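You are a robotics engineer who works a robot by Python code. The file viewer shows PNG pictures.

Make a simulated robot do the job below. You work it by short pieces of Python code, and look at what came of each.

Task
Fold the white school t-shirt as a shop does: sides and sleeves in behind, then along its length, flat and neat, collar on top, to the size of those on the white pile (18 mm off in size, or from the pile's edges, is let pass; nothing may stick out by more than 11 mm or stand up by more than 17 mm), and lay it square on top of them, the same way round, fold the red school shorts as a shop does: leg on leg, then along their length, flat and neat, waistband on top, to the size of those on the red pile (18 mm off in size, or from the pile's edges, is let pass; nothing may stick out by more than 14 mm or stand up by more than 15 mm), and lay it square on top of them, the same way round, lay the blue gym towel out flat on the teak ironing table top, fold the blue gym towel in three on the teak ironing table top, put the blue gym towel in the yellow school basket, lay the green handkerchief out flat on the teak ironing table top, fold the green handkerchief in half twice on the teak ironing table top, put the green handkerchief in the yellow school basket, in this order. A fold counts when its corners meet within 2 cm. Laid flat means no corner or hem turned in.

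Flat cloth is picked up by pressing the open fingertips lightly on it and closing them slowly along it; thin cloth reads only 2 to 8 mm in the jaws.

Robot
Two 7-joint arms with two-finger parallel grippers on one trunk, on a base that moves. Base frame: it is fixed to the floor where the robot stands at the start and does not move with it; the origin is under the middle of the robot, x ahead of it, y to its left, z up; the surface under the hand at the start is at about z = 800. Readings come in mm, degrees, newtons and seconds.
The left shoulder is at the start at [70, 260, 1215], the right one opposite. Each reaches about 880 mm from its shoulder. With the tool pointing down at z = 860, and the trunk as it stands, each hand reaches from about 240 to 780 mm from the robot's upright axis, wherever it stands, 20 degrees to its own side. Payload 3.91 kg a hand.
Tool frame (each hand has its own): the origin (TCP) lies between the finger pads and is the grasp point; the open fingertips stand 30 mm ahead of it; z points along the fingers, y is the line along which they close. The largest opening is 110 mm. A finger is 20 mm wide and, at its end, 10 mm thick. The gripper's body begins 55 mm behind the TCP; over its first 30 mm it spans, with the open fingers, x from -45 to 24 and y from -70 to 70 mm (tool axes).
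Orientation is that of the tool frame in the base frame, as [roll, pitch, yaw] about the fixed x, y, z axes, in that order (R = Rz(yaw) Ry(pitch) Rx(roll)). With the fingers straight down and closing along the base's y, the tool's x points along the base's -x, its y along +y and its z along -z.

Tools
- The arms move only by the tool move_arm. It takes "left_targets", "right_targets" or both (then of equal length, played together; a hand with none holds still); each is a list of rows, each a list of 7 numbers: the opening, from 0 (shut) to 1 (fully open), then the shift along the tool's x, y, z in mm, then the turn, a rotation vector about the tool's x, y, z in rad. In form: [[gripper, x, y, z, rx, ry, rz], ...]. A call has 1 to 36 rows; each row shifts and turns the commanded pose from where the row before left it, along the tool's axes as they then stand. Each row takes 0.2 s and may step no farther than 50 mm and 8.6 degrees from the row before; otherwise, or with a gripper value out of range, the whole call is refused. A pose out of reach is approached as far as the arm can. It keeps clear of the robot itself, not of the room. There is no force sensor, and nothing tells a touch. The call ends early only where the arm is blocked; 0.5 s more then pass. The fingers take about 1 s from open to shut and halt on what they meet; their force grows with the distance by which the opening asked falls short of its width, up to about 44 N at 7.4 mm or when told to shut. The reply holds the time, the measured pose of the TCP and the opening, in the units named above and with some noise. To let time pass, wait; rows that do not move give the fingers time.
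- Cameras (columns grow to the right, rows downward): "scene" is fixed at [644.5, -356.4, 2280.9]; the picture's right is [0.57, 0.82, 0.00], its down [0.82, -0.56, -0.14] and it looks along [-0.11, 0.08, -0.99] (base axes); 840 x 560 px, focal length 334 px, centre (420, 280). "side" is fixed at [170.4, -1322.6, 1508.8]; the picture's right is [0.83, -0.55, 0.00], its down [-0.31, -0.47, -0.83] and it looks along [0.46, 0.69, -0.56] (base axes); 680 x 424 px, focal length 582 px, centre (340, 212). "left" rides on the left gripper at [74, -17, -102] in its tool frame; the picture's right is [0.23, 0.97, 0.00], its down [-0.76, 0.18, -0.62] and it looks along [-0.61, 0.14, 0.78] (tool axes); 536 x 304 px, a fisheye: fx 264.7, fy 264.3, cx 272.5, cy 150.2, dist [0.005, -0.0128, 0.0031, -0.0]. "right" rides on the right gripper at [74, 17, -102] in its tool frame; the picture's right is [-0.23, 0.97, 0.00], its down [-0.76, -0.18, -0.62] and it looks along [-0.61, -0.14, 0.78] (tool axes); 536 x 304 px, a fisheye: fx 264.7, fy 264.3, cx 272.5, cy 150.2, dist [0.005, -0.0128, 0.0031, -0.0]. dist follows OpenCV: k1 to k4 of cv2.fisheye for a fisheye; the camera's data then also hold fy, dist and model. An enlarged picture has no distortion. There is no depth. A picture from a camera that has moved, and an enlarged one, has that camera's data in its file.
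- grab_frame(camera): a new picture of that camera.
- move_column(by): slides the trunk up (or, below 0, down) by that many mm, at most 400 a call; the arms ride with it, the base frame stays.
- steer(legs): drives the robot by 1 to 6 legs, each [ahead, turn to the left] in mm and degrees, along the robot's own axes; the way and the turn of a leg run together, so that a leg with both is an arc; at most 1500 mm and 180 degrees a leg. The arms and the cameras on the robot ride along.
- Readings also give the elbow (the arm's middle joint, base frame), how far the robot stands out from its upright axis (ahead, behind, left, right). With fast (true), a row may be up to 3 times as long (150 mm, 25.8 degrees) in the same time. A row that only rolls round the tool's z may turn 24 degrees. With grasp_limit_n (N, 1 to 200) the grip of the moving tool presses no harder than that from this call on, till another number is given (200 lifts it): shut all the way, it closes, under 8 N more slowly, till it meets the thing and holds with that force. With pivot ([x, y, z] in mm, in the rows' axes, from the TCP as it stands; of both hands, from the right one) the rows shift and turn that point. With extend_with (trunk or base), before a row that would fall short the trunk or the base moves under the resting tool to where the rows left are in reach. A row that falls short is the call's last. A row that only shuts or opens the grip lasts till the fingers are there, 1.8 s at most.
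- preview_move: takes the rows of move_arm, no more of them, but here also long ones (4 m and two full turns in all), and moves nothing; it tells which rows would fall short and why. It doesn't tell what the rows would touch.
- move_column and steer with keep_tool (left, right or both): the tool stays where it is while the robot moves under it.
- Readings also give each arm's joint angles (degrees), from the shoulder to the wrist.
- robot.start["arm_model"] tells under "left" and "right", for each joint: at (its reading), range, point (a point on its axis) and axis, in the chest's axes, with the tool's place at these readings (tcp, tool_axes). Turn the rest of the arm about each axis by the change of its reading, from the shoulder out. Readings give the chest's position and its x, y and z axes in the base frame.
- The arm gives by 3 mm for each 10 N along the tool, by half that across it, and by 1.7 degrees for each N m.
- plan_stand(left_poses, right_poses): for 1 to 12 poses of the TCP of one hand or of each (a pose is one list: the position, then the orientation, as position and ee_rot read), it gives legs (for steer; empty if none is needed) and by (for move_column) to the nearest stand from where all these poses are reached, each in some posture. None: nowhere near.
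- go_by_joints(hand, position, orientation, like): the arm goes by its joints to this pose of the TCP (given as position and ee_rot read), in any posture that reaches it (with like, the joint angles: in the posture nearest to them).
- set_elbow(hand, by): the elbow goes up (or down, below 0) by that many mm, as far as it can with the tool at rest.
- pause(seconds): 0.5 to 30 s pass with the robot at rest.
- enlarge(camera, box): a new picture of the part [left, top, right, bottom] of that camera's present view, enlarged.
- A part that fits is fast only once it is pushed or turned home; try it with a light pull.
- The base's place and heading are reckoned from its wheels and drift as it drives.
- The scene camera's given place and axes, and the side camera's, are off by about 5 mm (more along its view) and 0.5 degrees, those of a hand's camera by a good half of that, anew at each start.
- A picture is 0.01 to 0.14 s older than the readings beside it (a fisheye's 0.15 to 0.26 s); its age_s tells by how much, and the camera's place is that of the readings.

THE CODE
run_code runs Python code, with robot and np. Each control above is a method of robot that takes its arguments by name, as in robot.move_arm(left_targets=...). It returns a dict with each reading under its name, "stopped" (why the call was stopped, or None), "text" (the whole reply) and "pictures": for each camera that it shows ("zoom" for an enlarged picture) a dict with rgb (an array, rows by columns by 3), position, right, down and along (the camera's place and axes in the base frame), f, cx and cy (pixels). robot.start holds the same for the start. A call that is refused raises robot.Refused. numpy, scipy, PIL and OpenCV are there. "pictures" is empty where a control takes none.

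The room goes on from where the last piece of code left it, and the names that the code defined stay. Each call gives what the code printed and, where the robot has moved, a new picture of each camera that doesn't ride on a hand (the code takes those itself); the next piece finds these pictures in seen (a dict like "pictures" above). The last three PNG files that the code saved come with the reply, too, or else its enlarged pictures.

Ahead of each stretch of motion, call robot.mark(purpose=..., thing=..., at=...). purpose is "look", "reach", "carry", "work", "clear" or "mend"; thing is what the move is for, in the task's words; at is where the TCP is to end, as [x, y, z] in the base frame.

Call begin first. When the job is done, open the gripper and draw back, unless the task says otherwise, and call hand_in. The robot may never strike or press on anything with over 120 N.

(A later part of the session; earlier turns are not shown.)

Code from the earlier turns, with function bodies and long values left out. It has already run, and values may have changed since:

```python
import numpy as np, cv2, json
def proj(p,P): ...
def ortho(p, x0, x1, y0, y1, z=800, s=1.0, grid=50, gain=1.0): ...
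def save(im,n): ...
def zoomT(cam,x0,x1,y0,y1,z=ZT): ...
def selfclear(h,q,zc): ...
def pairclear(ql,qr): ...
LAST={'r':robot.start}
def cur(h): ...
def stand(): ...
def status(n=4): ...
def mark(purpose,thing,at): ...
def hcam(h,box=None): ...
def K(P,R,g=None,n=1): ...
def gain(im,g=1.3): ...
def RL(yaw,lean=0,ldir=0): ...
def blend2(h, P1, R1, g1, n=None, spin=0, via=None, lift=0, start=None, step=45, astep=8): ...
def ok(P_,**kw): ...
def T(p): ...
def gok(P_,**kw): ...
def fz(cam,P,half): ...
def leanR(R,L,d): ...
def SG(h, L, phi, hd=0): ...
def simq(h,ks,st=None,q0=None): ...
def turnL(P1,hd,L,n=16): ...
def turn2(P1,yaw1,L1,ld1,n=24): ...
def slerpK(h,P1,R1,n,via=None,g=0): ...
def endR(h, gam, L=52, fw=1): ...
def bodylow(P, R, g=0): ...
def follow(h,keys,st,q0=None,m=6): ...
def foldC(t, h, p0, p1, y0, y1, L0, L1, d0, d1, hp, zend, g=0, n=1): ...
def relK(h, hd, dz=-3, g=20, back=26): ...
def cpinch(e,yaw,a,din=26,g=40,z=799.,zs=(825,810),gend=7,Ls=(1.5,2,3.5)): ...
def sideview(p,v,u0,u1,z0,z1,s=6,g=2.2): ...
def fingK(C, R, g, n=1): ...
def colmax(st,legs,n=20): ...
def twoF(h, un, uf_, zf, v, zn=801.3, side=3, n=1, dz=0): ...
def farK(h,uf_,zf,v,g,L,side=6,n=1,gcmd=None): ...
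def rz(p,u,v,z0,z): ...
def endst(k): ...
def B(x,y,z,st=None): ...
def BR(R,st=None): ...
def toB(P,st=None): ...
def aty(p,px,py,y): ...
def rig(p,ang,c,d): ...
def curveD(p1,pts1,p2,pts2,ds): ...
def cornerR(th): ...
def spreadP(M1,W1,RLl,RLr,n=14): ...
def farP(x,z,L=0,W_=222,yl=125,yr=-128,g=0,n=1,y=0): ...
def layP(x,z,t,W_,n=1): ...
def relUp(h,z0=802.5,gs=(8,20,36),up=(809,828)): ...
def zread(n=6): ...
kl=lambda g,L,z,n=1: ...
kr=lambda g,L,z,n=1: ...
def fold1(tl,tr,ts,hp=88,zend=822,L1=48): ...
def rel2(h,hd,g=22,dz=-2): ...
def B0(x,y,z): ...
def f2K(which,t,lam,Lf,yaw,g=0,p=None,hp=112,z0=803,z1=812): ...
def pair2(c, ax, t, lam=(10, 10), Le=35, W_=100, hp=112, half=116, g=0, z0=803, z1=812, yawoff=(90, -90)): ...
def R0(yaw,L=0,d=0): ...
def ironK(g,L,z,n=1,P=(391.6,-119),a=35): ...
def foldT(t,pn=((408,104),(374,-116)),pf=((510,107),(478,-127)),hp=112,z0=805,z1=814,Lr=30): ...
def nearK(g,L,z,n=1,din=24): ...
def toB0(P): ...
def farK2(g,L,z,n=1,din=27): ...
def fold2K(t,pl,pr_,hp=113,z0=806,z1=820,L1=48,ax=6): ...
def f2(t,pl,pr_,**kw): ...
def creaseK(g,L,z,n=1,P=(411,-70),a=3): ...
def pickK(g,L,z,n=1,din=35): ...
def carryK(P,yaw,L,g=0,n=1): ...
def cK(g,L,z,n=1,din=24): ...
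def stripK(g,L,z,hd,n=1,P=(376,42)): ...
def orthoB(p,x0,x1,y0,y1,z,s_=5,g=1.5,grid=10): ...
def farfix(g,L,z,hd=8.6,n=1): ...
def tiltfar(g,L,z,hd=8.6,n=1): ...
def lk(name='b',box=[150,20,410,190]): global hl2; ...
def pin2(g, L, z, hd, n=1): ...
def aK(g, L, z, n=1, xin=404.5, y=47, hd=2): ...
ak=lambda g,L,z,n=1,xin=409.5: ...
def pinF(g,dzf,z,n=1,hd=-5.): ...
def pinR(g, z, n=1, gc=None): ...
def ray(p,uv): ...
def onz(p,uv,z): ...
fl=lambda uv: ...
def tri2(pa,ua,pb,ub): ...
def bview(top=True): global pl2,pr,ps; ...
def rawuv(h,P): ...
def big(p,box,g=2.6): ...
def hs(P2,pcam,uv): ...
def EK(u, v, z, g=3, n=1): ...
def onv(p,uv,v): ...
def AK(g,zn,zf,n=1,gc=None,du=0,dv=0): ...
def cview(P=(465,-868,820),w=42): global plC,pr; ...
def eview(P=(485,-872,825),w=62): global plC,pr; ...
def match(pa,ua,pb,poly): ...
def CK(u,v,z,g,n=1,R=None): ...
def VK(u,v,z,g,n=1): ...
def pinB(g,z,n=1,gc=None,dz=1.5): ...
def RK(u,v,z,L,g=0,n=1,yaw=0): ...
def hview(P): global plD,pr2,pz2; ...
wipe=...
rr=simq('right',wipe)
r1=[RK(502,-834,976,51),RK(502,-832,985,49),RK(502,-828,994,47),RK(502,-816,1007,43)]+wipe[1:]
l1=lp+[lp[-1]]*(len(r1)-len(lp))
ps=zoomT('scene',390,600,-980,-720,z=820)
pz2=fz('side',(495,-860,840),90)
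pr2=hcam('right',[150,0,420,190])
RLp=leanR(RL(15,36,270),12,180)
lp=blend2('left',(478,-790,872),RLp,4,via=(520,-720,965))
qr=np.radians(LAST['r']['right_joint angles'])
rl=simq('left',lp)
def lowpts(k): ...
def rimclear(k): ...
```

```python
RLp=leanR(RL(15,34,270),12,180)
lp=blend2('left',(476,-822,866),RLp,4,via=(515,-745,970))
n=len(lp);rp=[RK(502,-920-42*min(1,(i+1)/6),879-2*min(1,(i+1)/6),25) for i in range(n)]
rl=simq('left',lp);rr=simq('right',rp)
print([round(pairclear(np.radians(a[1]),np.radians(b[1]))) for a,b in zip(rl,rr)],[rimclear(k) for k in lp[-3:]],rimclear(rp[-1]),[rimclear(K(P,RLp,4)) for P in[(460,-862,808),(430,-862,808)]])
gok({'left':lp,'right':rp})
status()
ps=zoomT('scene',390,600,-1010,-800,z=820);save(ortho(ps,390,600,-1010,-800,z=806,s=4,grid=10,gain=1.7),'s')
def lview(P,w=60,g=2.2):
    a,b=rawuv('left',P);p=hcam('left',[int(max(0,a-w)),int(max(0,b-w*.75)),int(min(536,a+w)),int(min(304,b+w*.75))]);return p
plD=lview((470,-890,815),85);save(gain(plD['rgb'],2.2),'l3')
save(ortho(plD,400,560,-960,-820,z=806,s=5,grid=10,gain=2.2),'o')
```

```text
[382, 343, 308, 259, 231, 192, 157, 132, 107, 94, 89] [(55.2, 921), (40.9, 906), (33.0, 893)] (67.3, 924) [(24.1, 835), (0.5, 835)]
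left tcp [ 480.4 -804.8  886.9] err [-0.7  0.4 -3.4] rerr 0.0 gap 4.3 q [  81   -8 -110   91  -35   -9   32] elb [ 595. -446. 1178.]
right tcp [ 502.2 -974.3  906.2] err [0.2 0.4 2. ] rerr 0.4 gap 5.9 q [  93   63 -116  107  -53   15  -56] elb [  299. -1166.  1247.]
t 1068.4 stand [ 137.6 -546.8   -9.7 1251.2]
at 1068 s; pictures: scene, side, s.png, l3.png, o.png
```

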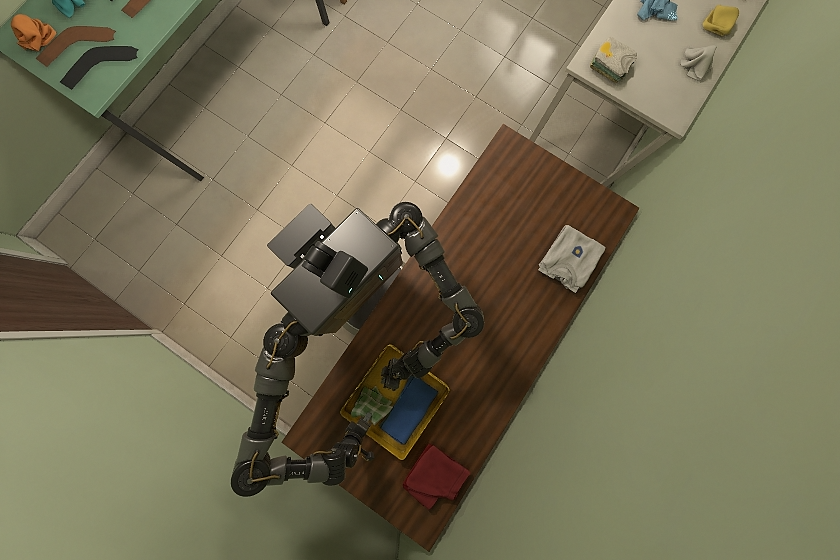

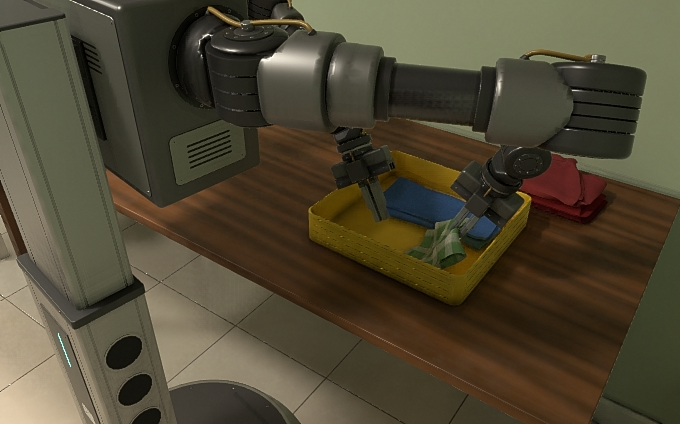

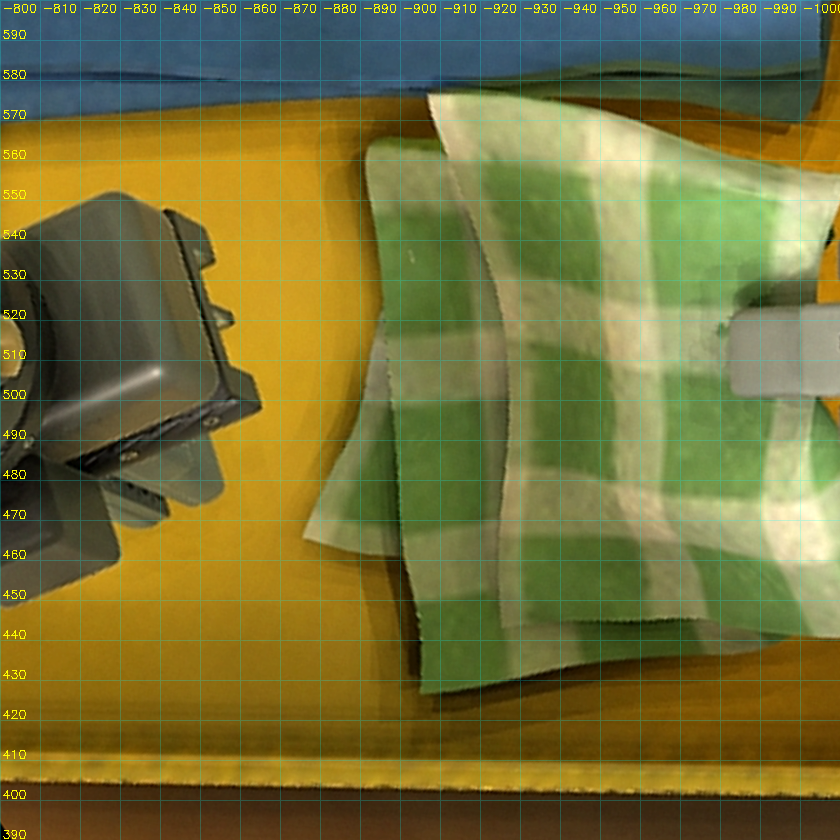

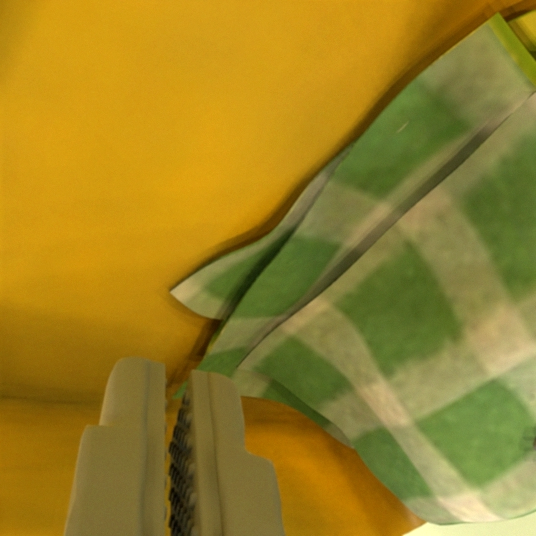

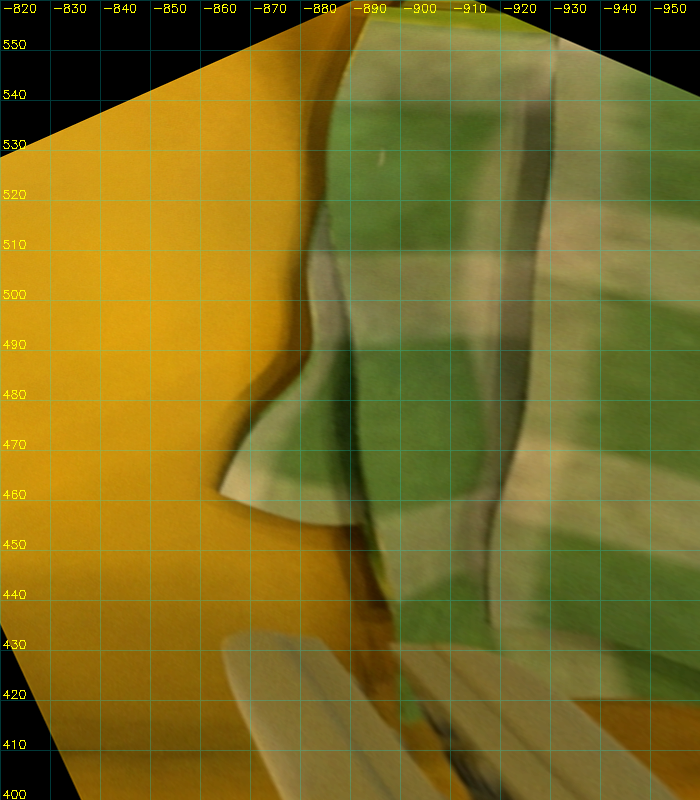

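```python
def PK(u,v,z,R,g=3,n=1):
    # (u,v,z): lowest corner of the shut fingertips
    xs=R[:,0]*np.sign(-R[2,0]);ys=R[:,1]*np.sign(-R[2,1])
    return K(np.array([u,v,z])-xs*9-ys*(9+g/2),R,g,n)
q0=np.radians(LAST['r']['left_joint angles'])
for yaw,L,Lu in[(15,34,12),(0,32,14),(-8,32,14),(0,32,20),(-8,30,18),(-15,30,12)]:
    R=leanR(RL(yaw,L,270),Lu,180);ks=[PK(468,-868,830,R),PK(466,-871,805,R),PK(441,-882,805,R),PK(438,-895,805,R)]
    r_=simq('left',ks);print(yaw,L,Lu,[rimclear(k) for k in ks[1:]],r_[-1],(ks[1][0]+ks[1][1]@[74,-17,-102]).round(),round(pairclear(np.radians(r_[-1][1]),np.radians(LAST['r']['right_joint angles']))))
```

```text
15 34 12 [(25.7, 841), (0.7, 841), (2.3, 841)] (True, [73, -23, -113, 71, -33, -7, 28]) [ 546. -778.  887.] 31
0 32 14 [(31.1, 841), (15.8, 841), (12.8, 841)] (True, [71, -23, -109, 68, -38, -5, 11]) [ 555. -796.  895.] 32
-8 32 14 [(30.1, 840), (12.1, 840), (11.8, 840)] (True, [71, -23, -110, 69, -38, -5, 4]) [ 557. -803.  899.] 44
0 32 20 [(39.9, 838), (20.9, 838), (17.9, 838)] (True, [72, -23, -112, 66, -35, 4, 14]) [ 564. -796.  885.] 36
-8 30 18 [(37.1, 841), (18.2, 841), (17.0, 841)] (True, [67, -23, -102, 63, -46, -3, -3]) [ 564. -807.  895.] 35
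-15 30 12 [(29.0, 845), (9.3, 845), (9.0, 845)] (True, [66, -23, -101, 67, -48, -12, -11]) [ 554. -814.  909.] 48
at 1068 s; pictures: none, as the robot has not moved
```

```python
RLp=leanR(RL(0,34,270),16,180)
k0=PK(467,-864,835,RLp)
ks=blend2('left',k0[0]+30*k0[1][:,2],RLp,3)+[PK(466.5,-868,820,RLp),PK(466,-870,812,RLp)]
print([rimclear(k) for k in ks],rimclear(PK(441,-872,804,RLp)),ok({'left':ks+[PK(466,-870,804,RLp),PK(441,-874,804,RLp)]}))
mark('reach','green handkerchief',ks[-1][0])
gok({'left':ks})
status()
plD=lview((462,-878,812),55);save(gain(plD['rgb'],2.2),'l3')
print(proj(plD,np.array([[466,-870,812.],[466,-870,805]])))
save(ortho(plD,410,520,-930,-830,z=805.5,s=6,grid=10,gain=2.2),'o')
```

```text
[(44.7, 880), (44.7, 867), (42.0, 852), (36.5, 844)] (14.9, 836) (True, 'every row is in reach')
left tcp [ 466.5 -864.1  841.1] err [ 0.6 -2.2 -2.9] rerr 0.2 gap 4.3 q [  76  -19 -116   73  -29    0   16] elb [ 557. -506. 1154.]
right tcp [ 502.1 -974.5  906.1] err [0.1 0.2 1.9] rerr 0.4 gap 5.9 q [  93   63 -116  107  -53   15  -56] elb [  299. -1169.  1247.]
t 1069.8 stand [ 137.6 -547.1   -9.7 1251. ]
[[231.69 299.4 ]
 [206.05 256.41]]
at 1070 s; pictures: scene, side, l3.png, o.png
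```

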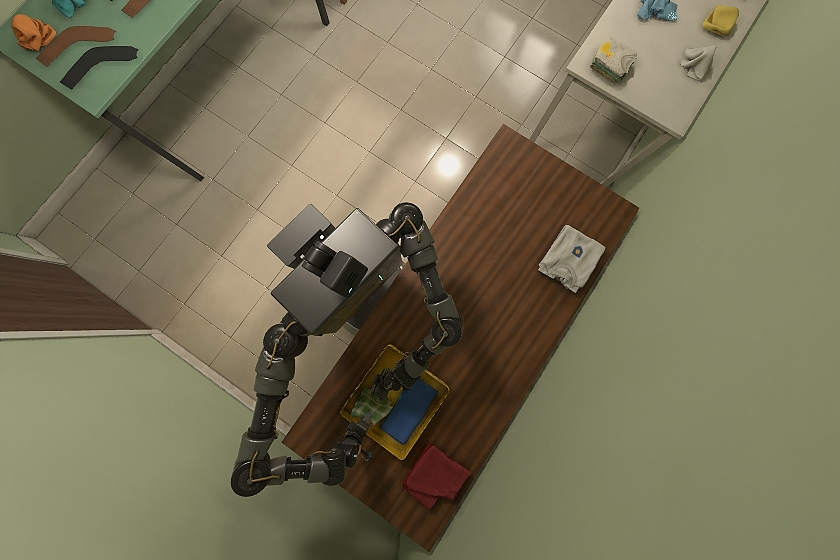

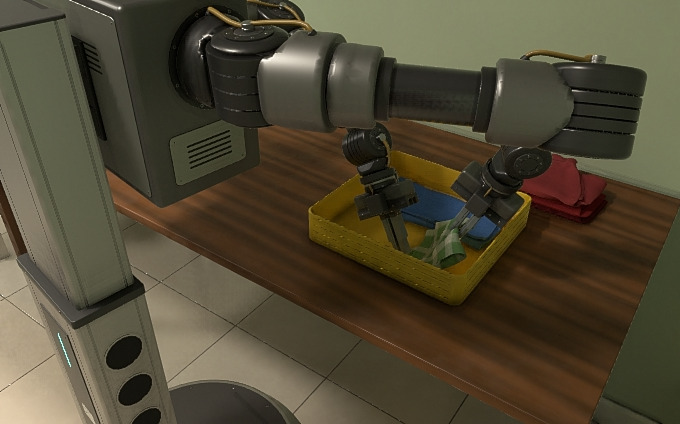

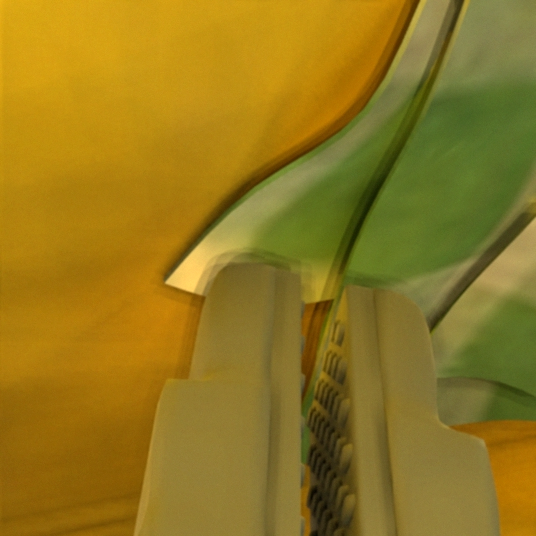

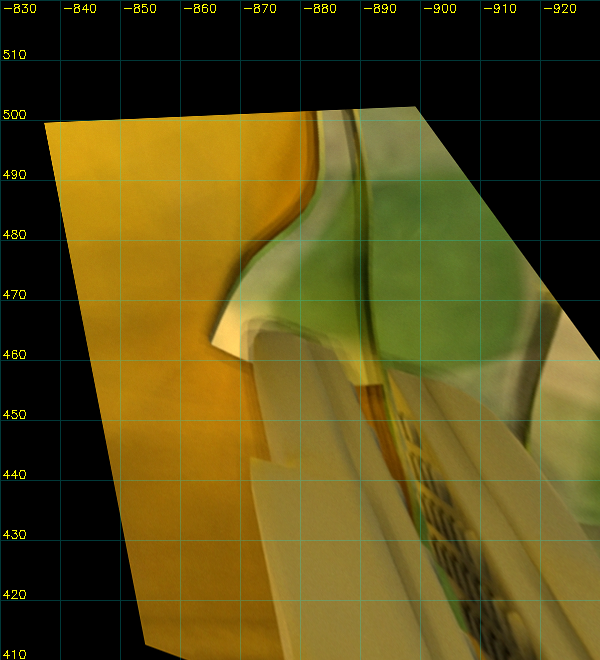

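```python
mark('work','green handkerchief',PK(442,-871,804,RLp)[0])
gok({'left':[PK(465.5,-868.5,808,RLp),PK(465.5,-868.5,803.5,RLp,n=2),PK(458,-869.5,803.5,RLp),PK(450,-871,803.5,RLp),PK(441,-872,803.5,RLp,n=2)]})
status()
plD=lview((455,-885,812),70);save(gain(plD['rgb'],2.2),'l3')
save(ortho(plD,405,530,-950,-830,z=805.5,s=6,grid=10,gain=2.2),'o')
pr2=hcam('right',[150,0,420,190]);save(gain(pr2['rgb'],1.9),'r')
```

```text
left tcp [ 441.1 -867.6  837.8] err [ 0.3 -3.7  2.3] rerr 0.3 gap 3.4 q [  73  -19 -113   76  -32   -4   15] elb [ 550. -503. 1135.]
right tcp [ 501.8 -973.9  906.3] err [-0.2  0.7  2.1] rerr 0.4 gap 5.9 q [  93   63 -116  108  -54   15  -56] elb [  297. -1169.  1247.]
t 1071.6 stand [ 136.  -547.1   -9.7 1247.9]
at 1072 s; pictures: scene, side, l3.png, o.png, r.png
```

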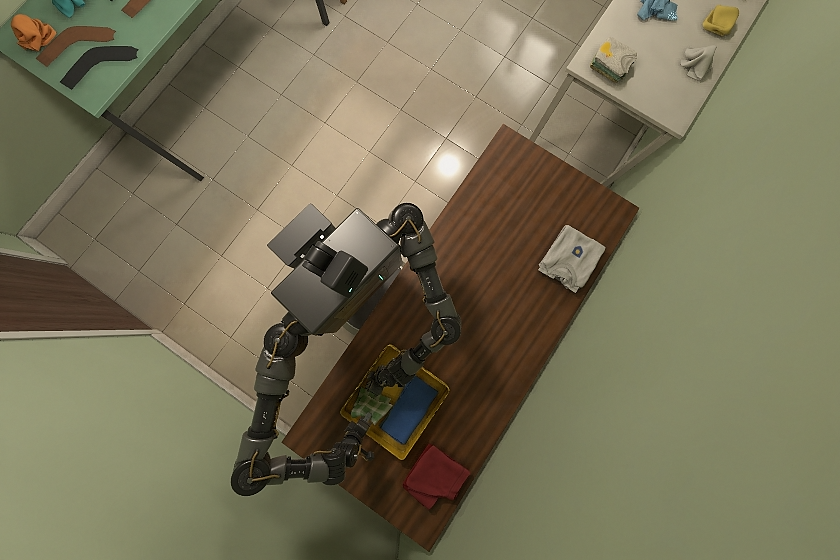

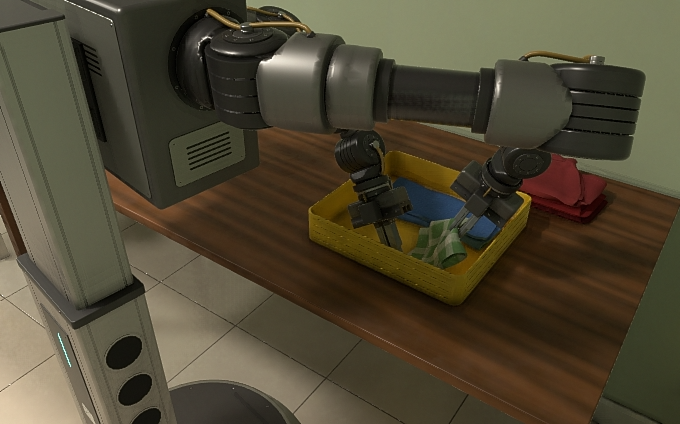

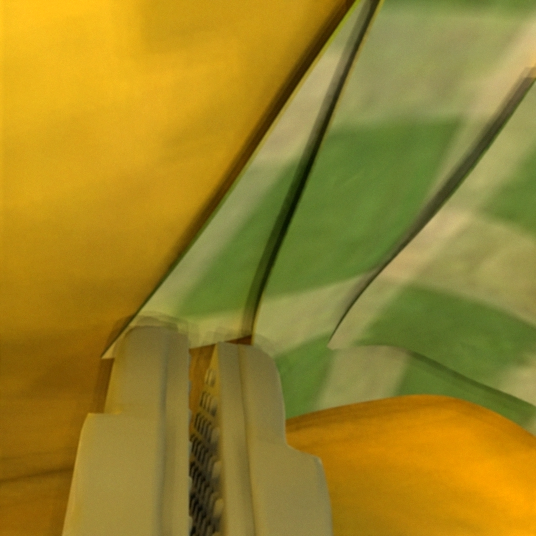

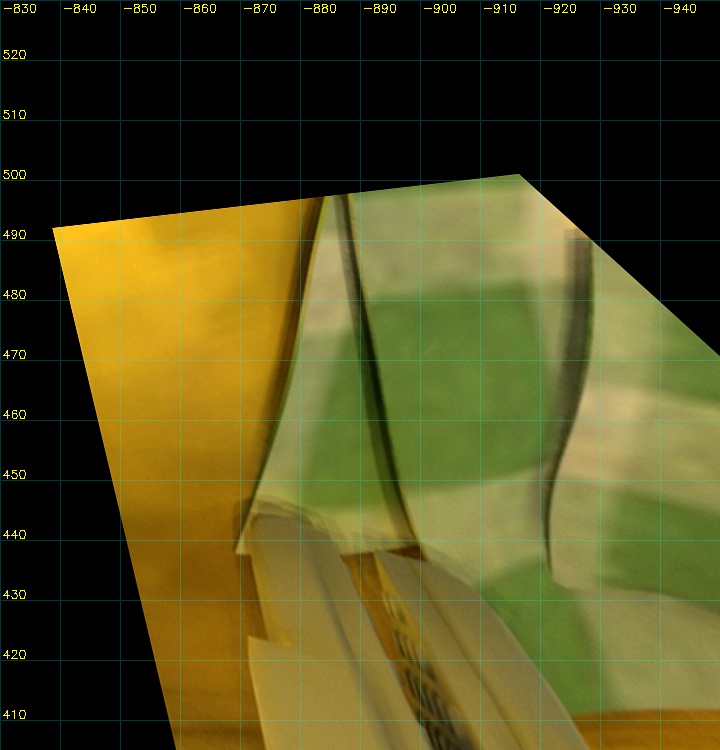

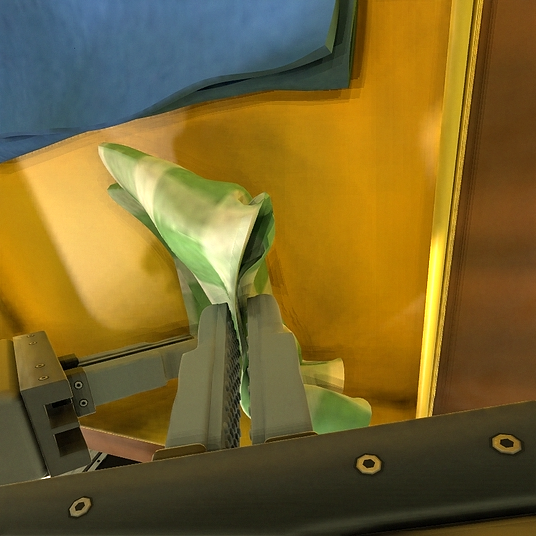

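```python
ks=[RK(505,-963,869,26),RK(509,-964,860,27),RK(512,-964,852,27),RK(514,-964,845,27)]
ql=np.radians(LAST['r']['left_joint angles']);print([round(pairclear(ql,np.radians(b))) for a,b in simq('right',ks)],[rimclear(k) for k in ks])
mark('carry','green handkerchief',ks[-1][0])
gok({'right':ks})
def fview():
    global plD,pr2,ps
    plD=lview((462,-888,812),85);save(ortho(plD,405,560,-960,-840,z=807,s=5,grid=10,gain=2.2),'o')
    pr2=hcam('right',[130,0,400,190]);save(gain(pr2['rgb'],1.9),'r')
    ps=zoomT('scene',400,590,-1030,-850,z=815);save(ortho(ps,400,590,-1040,-850,z=808,s=4.2,grid=10,gain=1.8),'s')
fview()
```

```text
[58, 51, 47, 48] [(59.6, 915), (50.6, 904), (43.5, 896), (37.6, 889)]
at 1073 s; pictures: scene, side, o.png, r.png, s.png
```

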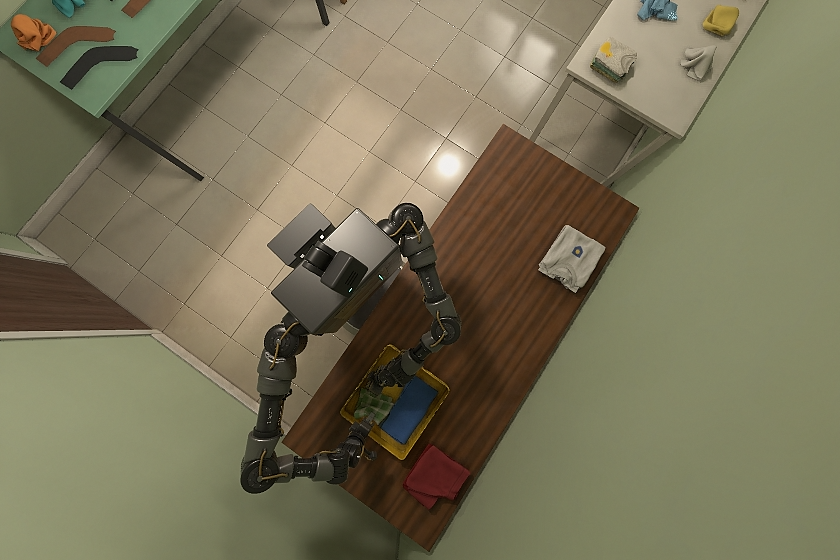

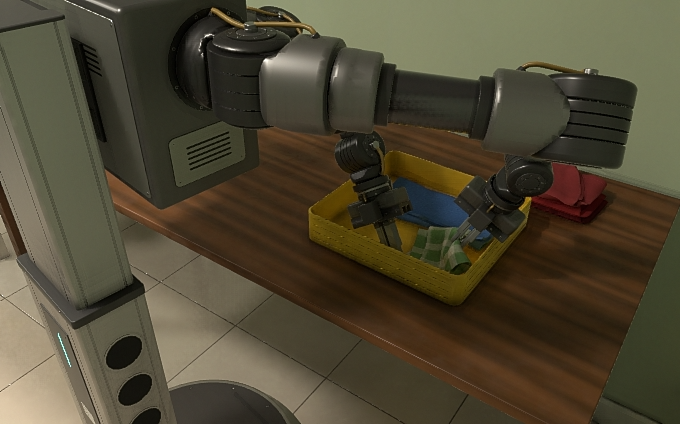

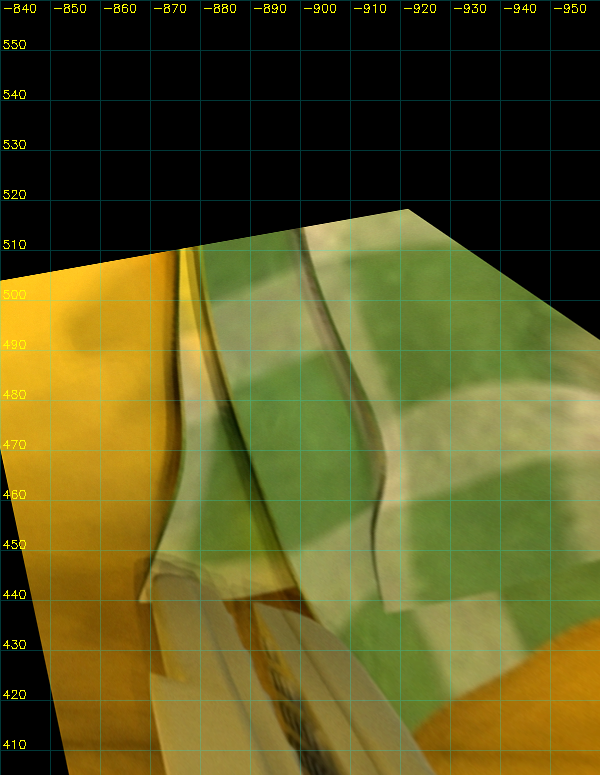

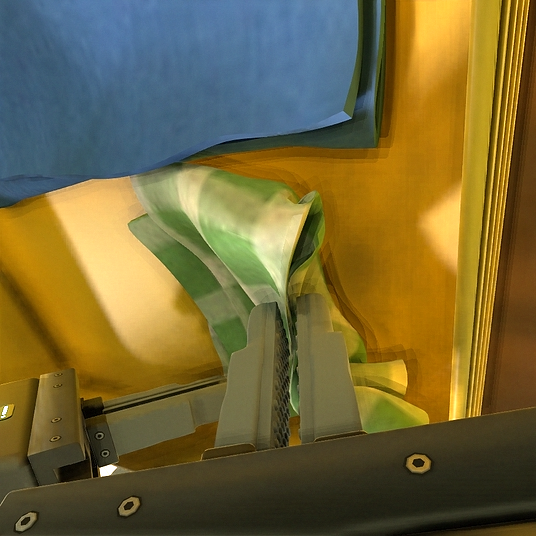

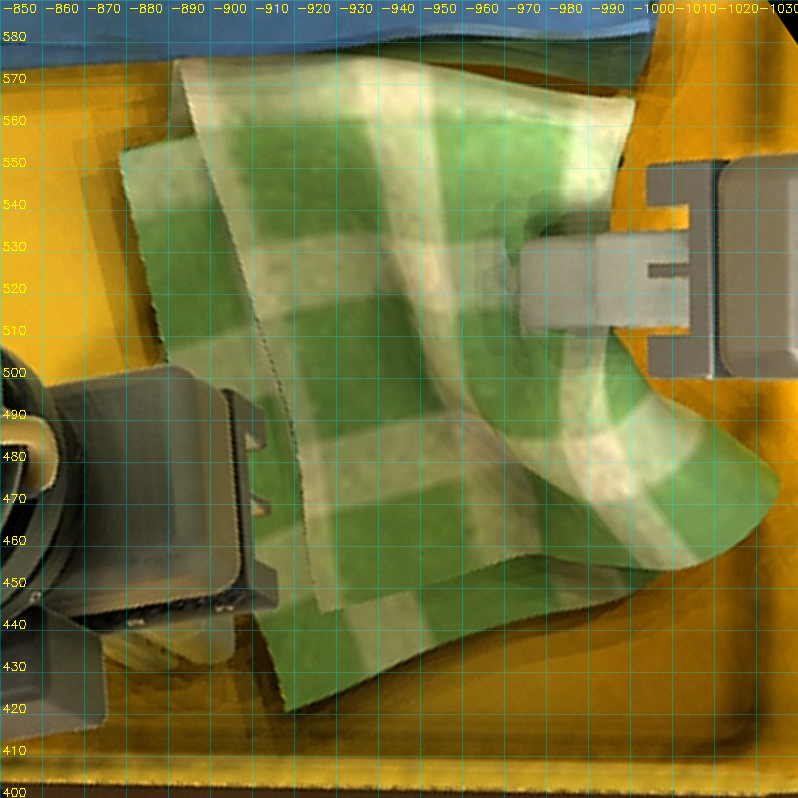

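```python
ks=[RK(511,-961,855,28,yaw=-4),RK(506,-955,860,29,yaw=-9),RK(501,-948,858,30,yaw=-14),RK(498,-943,852,31,yaw=-18),RK(497,-940,847,31,yaw=-20)]
print([round(pairclear(ql,np.radians(b))) for a,b in simq('right',ks)],[rimclear(k) for k in ks])
def bodypts(k):
    P,R=k[0],k[1];body=np.array([[x,y,z] for x in(-24,0,24) for y in np.linspace(-70,70,11) for z in np.linspace(-55,-130,6)]+[[-45,y,z] for y in(-22,0,22) for z in(-55,-75,-95)]+[[74+a,c0+b,-102+c] for c0 in(-17,17) for a in(-20,20) for b in(-20,20) for c in(-20,20)]+[[x,y,z] for x in(-10,10) for y in(-20,20) for z in np.linspace(30,-55,6)]);return P+body@R.T
from scipy.spatial.distance import cdist
kl=cur('left');print([round(cdist(bodypts(k),bodypts(kl)).min()) for k in ks])
```

```text
[47, 41, 35, 32, 26] [(43.1, 897), (42.2, 900), (33.8, 897), (23.7, 889), (17.9, 884)]
[68, 60, 54, 51, 45]
at 1073 s; pictures: none, as the robot has not moved
```

```python
gok({'right':ks})
fview()
```

```text
at 1075 s; pictures: scene, side, o.png, r.png, s.png
```

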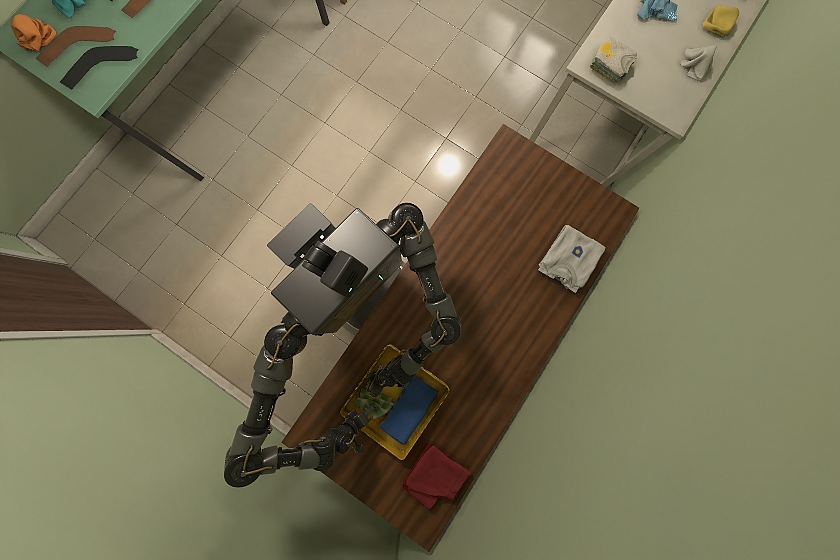

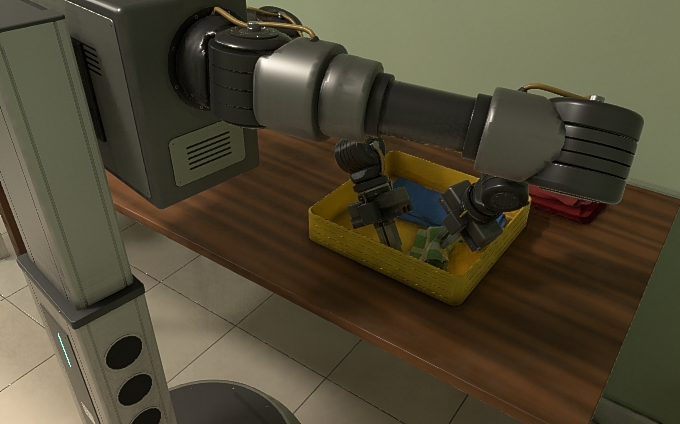

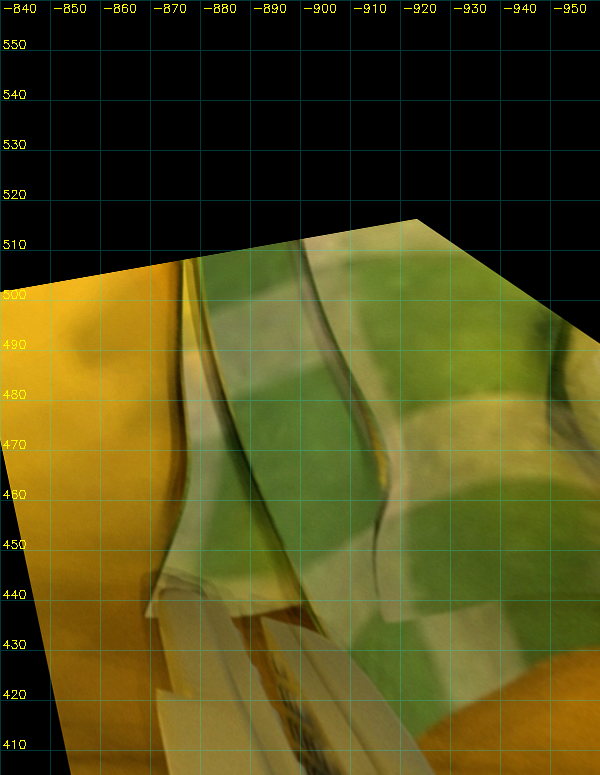

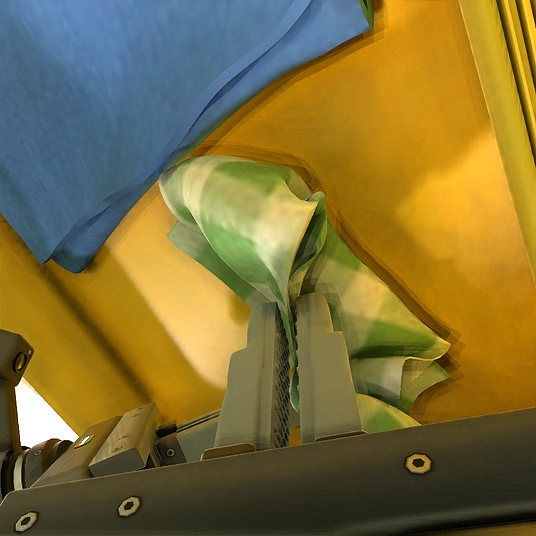

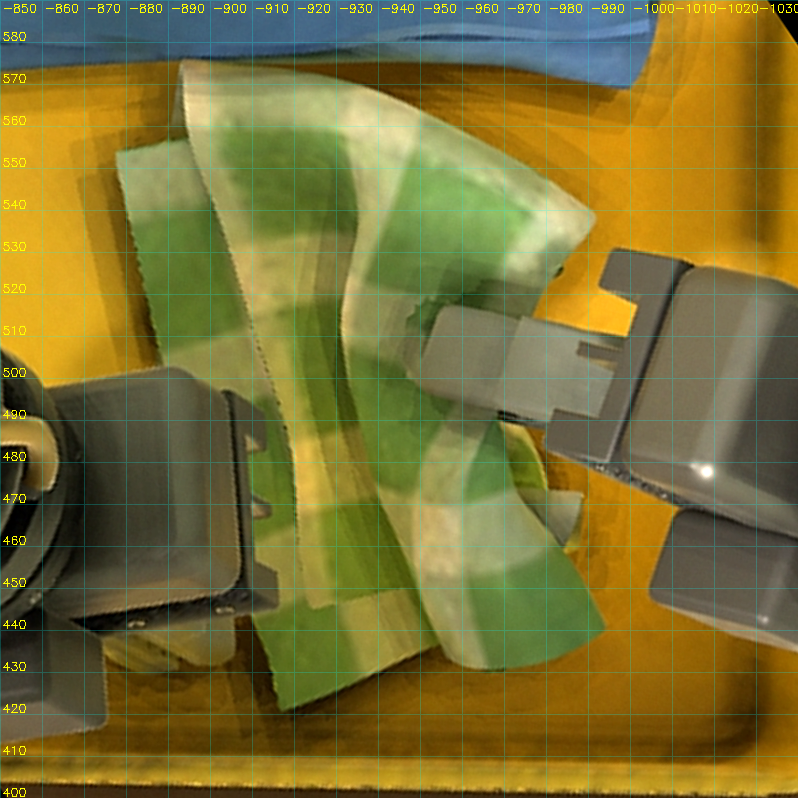

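```python
ks=[RK(497,-946,846,26,yaw=-17),RK(497,-953,844,21,yaw=-13)]
Rr=ks[-1][1];P0=ks[-1][0]+30*Rr[:,2];yo=Rr[:,1]*np.sign(-Rr[1,1])
ks+=[ks[-1],K(P0+yo*3,Rr,13),K(P0+yo*10,Rr,26),K(P0+yo*14+[0,0,3],Rr,34),K(P0+yo*14-Rr[:,2]*22,Rr,34),K(P0+yo*12-Rr[:,2]*50,Rr,34)]
print([round(cdist(bodypts(k),bodypts(kl)).min()) for k in ks],[rimclear(k) for k in ks],[(k[0]+30*k[1][:,2]+yo*(k[2]*55+10)).round() for k in ks[-3:]])
mark('clear','green handkerchief',ks[-1][0])
gok({'right':ks})
fview()
```

```text
[42, 39, 39, 40, 45, 48, 63, 72] [(26.6, 892), (34.8, 898), (34.8, 898), (34.9, 897), (35.5, 895), (37.8, 896), (56.8, 914), (84.8, 941)] [array([ 488., -990.,  832.]), array([ 487., -998.,  850.]), array([  485., -1006.,   877.])]
at 1077 s; pictures: scene, side, o.png, r.png, s.png
```

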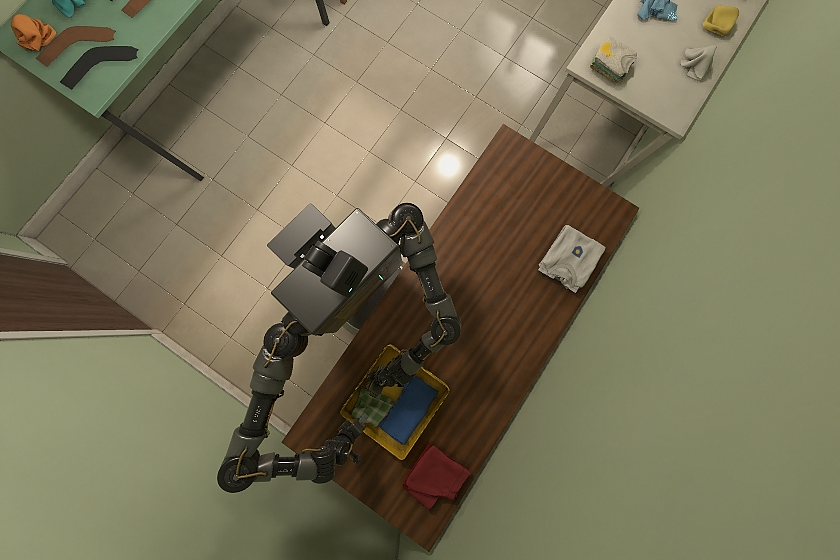

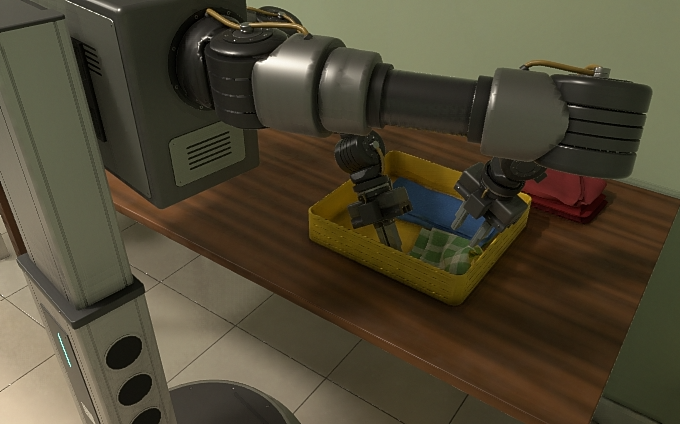

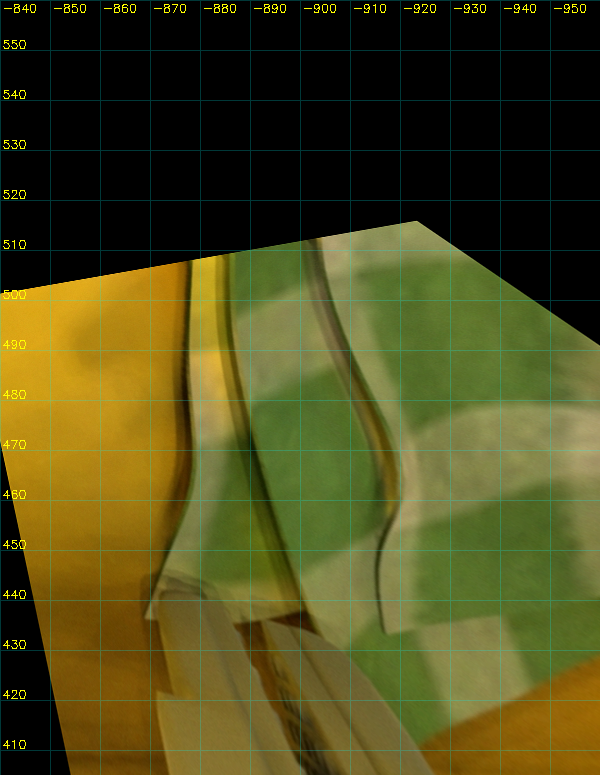

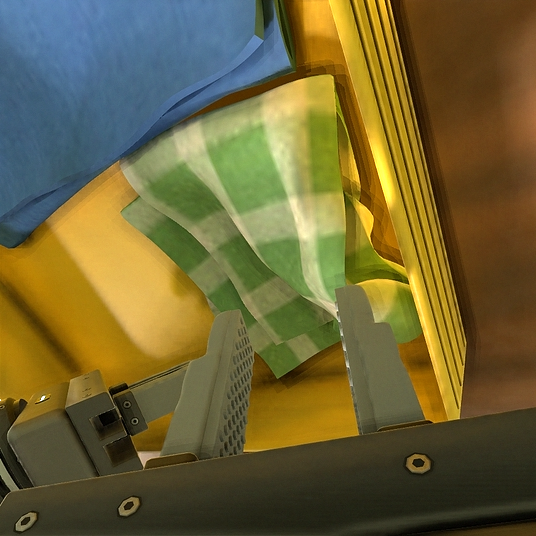

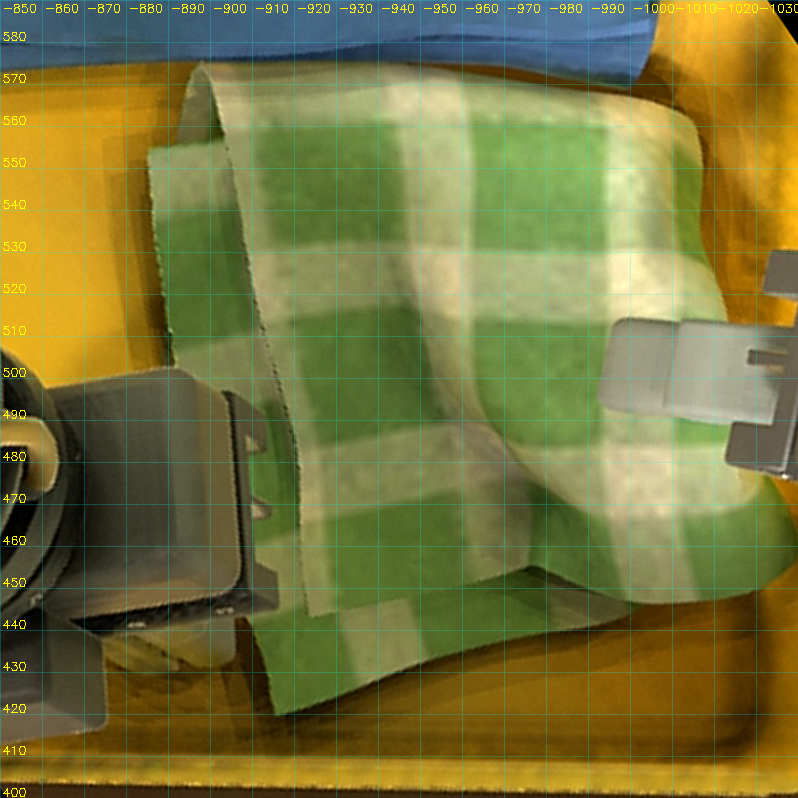

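```python
import inspect
print(status())
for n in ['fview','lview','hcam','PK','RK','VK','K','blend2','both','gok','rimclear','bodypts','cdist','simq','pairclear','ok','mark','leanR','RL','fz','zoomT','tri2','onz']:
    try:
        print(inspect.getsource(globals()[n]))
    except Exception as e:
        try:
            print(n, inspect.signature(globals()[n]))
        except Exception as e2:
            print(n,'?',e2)
fview()
```

```text
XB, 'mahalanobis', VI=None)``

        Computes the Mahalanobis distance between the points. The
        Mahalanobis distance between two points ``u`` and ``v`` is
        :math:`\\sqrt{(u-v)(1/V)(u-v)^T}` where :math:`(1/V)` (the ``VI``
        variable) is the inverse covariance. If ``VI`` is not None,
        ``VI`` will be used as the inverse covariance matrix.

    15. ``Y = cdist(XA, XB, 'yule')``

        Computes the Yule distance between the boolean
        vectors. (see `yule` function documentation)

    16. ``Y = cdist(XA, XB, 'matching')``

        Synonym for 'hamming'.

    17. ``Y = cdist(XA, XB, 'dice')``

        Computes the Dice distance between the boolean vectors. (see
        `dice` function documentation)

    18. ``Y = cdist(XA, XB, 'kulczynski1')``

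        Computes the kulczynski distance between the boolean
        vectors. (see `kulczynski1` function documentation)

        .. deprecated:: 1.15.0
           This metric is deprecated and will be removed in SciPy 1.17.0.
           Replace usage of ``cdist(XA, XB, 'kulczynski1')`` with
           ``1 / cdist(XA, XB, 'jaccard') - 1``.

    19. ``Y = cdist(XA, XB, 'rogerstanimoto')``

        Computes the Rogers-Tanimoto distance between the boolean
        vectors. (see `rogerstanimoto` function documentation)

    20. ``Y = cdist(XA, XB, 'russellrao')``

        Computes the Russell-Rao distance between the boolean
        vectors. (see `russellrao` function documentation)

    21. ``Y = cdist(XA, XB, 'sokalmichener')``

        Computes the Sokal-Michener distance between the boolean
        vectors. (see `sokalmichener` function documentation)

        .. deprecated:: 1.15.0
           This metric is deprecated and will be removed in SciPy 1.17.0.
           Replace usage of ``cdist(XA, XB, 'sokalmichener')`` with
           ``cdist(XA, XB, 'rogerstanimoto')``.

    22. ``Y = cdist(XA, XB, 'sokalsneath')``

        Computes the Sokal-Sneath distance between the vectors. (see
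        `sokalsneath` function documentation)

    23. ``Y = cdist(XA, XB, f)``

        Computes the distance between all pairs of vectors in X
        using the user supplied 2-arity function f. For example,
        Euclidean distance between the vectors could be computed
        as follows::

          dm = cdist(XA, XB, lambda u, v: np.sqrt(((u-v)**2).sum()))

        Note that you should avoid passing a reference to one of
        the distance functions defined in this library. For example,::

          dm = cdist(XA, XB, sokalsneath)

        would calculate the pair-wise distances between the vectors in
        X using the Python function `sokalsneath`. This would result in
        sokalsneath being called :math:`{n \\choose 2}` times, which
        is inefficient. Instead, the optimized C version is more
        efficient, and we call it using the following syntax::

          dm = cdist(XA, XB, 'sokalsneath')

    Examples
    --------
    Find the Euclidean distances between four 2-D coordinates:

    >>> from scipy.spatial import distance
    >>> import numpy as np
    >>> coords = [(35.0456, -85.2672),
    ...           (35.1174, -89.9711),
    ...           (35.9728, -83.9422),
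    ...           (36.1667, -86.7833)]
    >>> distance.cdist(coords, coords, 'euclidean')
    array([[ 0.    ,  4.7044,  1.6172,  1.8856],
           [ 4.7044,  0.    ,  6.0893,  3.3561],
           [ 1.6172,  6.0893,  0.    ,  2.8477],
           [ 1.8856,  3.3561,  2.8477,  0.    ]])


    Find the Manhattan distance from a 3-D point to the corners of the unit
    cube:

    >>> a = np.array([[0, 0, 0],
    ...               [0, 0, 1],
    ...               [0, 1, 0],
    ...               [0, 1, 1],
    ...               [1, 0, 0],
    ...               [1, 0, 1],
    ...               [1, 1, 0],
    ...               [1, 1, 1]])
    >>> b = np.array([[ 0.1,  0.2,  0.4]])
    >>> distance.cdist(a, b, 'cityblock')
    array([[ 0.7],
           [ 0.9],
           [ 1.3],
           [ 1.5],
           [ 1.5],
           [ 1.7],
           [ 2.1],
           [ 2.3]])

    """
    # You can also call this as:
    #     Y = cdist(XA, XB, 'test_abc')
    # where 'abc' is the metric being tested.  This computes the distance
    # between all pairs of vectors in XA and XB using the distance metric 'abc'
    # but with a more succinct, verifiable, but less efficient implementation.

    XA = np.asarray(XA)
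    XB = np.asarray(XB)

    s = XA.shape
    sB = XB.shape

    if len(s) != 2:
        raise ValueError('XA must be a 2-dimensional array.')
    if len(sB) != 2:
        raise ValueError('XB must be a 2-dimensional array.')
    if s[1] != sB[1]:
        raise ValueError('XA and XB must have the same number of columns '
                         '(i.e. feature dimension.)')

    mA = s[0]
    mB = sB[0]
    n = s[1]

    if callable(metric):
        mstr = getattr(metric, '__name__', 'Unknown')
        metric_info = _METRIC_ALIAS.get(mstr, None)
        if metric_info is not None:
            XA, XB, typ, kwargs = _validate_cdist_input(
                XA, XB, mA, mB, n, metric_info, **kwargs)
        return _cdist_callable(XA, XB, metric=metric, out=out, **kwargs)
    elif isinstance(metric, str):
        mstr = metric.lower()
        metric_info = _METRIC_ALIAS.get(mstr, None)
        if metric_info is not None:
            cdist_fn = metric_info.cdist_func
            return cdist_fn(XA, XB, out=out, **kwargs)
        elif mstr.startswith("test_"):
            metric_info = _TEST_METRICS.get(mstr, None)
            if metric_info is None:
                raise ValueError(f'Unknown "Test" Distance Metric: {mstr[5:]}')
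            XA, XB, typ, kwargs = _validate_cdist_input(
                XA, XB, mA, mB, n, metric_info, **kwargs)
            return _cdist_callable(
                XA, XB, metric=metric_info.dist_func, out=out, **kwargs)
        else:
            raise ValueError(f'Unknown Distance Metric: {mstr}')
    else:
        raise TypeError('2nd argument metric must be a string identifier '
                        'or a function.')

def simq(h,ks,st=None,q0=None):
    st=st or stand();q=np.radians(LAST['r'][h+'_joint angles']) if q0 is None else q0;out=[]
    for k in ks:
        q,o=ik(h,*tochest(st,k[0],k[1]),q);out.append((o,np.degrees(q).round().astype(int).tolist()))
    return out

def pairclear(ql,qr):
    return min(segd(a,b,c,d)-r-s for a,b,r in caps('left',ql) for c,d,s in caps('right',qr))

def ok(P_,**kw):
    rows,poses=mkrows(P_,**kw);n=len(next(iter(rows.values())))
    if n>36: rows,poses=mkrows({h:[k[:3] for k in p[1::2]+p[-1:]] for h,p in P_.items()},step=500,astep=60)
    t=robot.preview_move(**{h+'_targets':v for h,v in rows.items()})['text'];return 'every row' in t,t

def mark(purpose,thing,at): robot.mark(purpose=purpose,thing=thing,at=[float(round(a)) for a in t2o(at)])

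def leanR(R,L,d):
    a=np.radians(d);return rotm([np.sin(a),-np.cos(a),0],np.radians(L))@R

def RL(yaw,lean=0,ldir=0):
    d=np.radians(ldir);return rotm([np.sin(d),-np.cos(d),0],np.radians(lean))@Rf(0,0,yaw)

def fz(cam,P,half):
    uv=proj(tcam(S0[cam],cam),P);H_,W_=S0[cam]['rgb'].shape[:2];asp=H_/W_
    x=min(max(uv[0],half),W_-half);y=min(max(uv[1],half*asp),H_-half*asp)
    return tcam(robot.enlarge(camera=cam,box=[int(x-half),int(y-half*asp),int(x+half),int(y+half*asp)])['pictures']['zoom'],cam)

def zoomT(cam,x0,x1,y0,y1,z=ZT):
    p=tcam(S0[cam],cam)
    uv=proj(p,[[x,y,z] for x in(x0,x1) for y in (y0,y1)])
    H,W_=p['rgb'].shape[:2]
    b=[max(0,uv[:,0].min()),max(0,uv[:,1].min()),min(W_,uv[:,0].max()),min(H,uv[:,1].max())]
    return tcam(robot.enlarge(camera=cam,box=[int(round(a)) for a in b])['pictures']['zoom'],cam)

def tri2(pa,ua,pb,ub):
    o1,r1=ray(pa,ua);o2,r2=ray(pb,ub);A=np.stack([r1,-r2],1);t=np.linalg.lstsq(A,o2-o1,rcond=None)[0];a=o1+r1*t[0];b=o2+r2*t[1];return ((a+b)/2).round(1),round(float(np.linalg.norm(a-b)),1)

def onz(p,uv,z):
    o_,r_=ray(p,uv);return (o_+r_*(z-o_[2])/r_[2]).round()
at 1077 s; pictures: o.png, r.png, s.png
```

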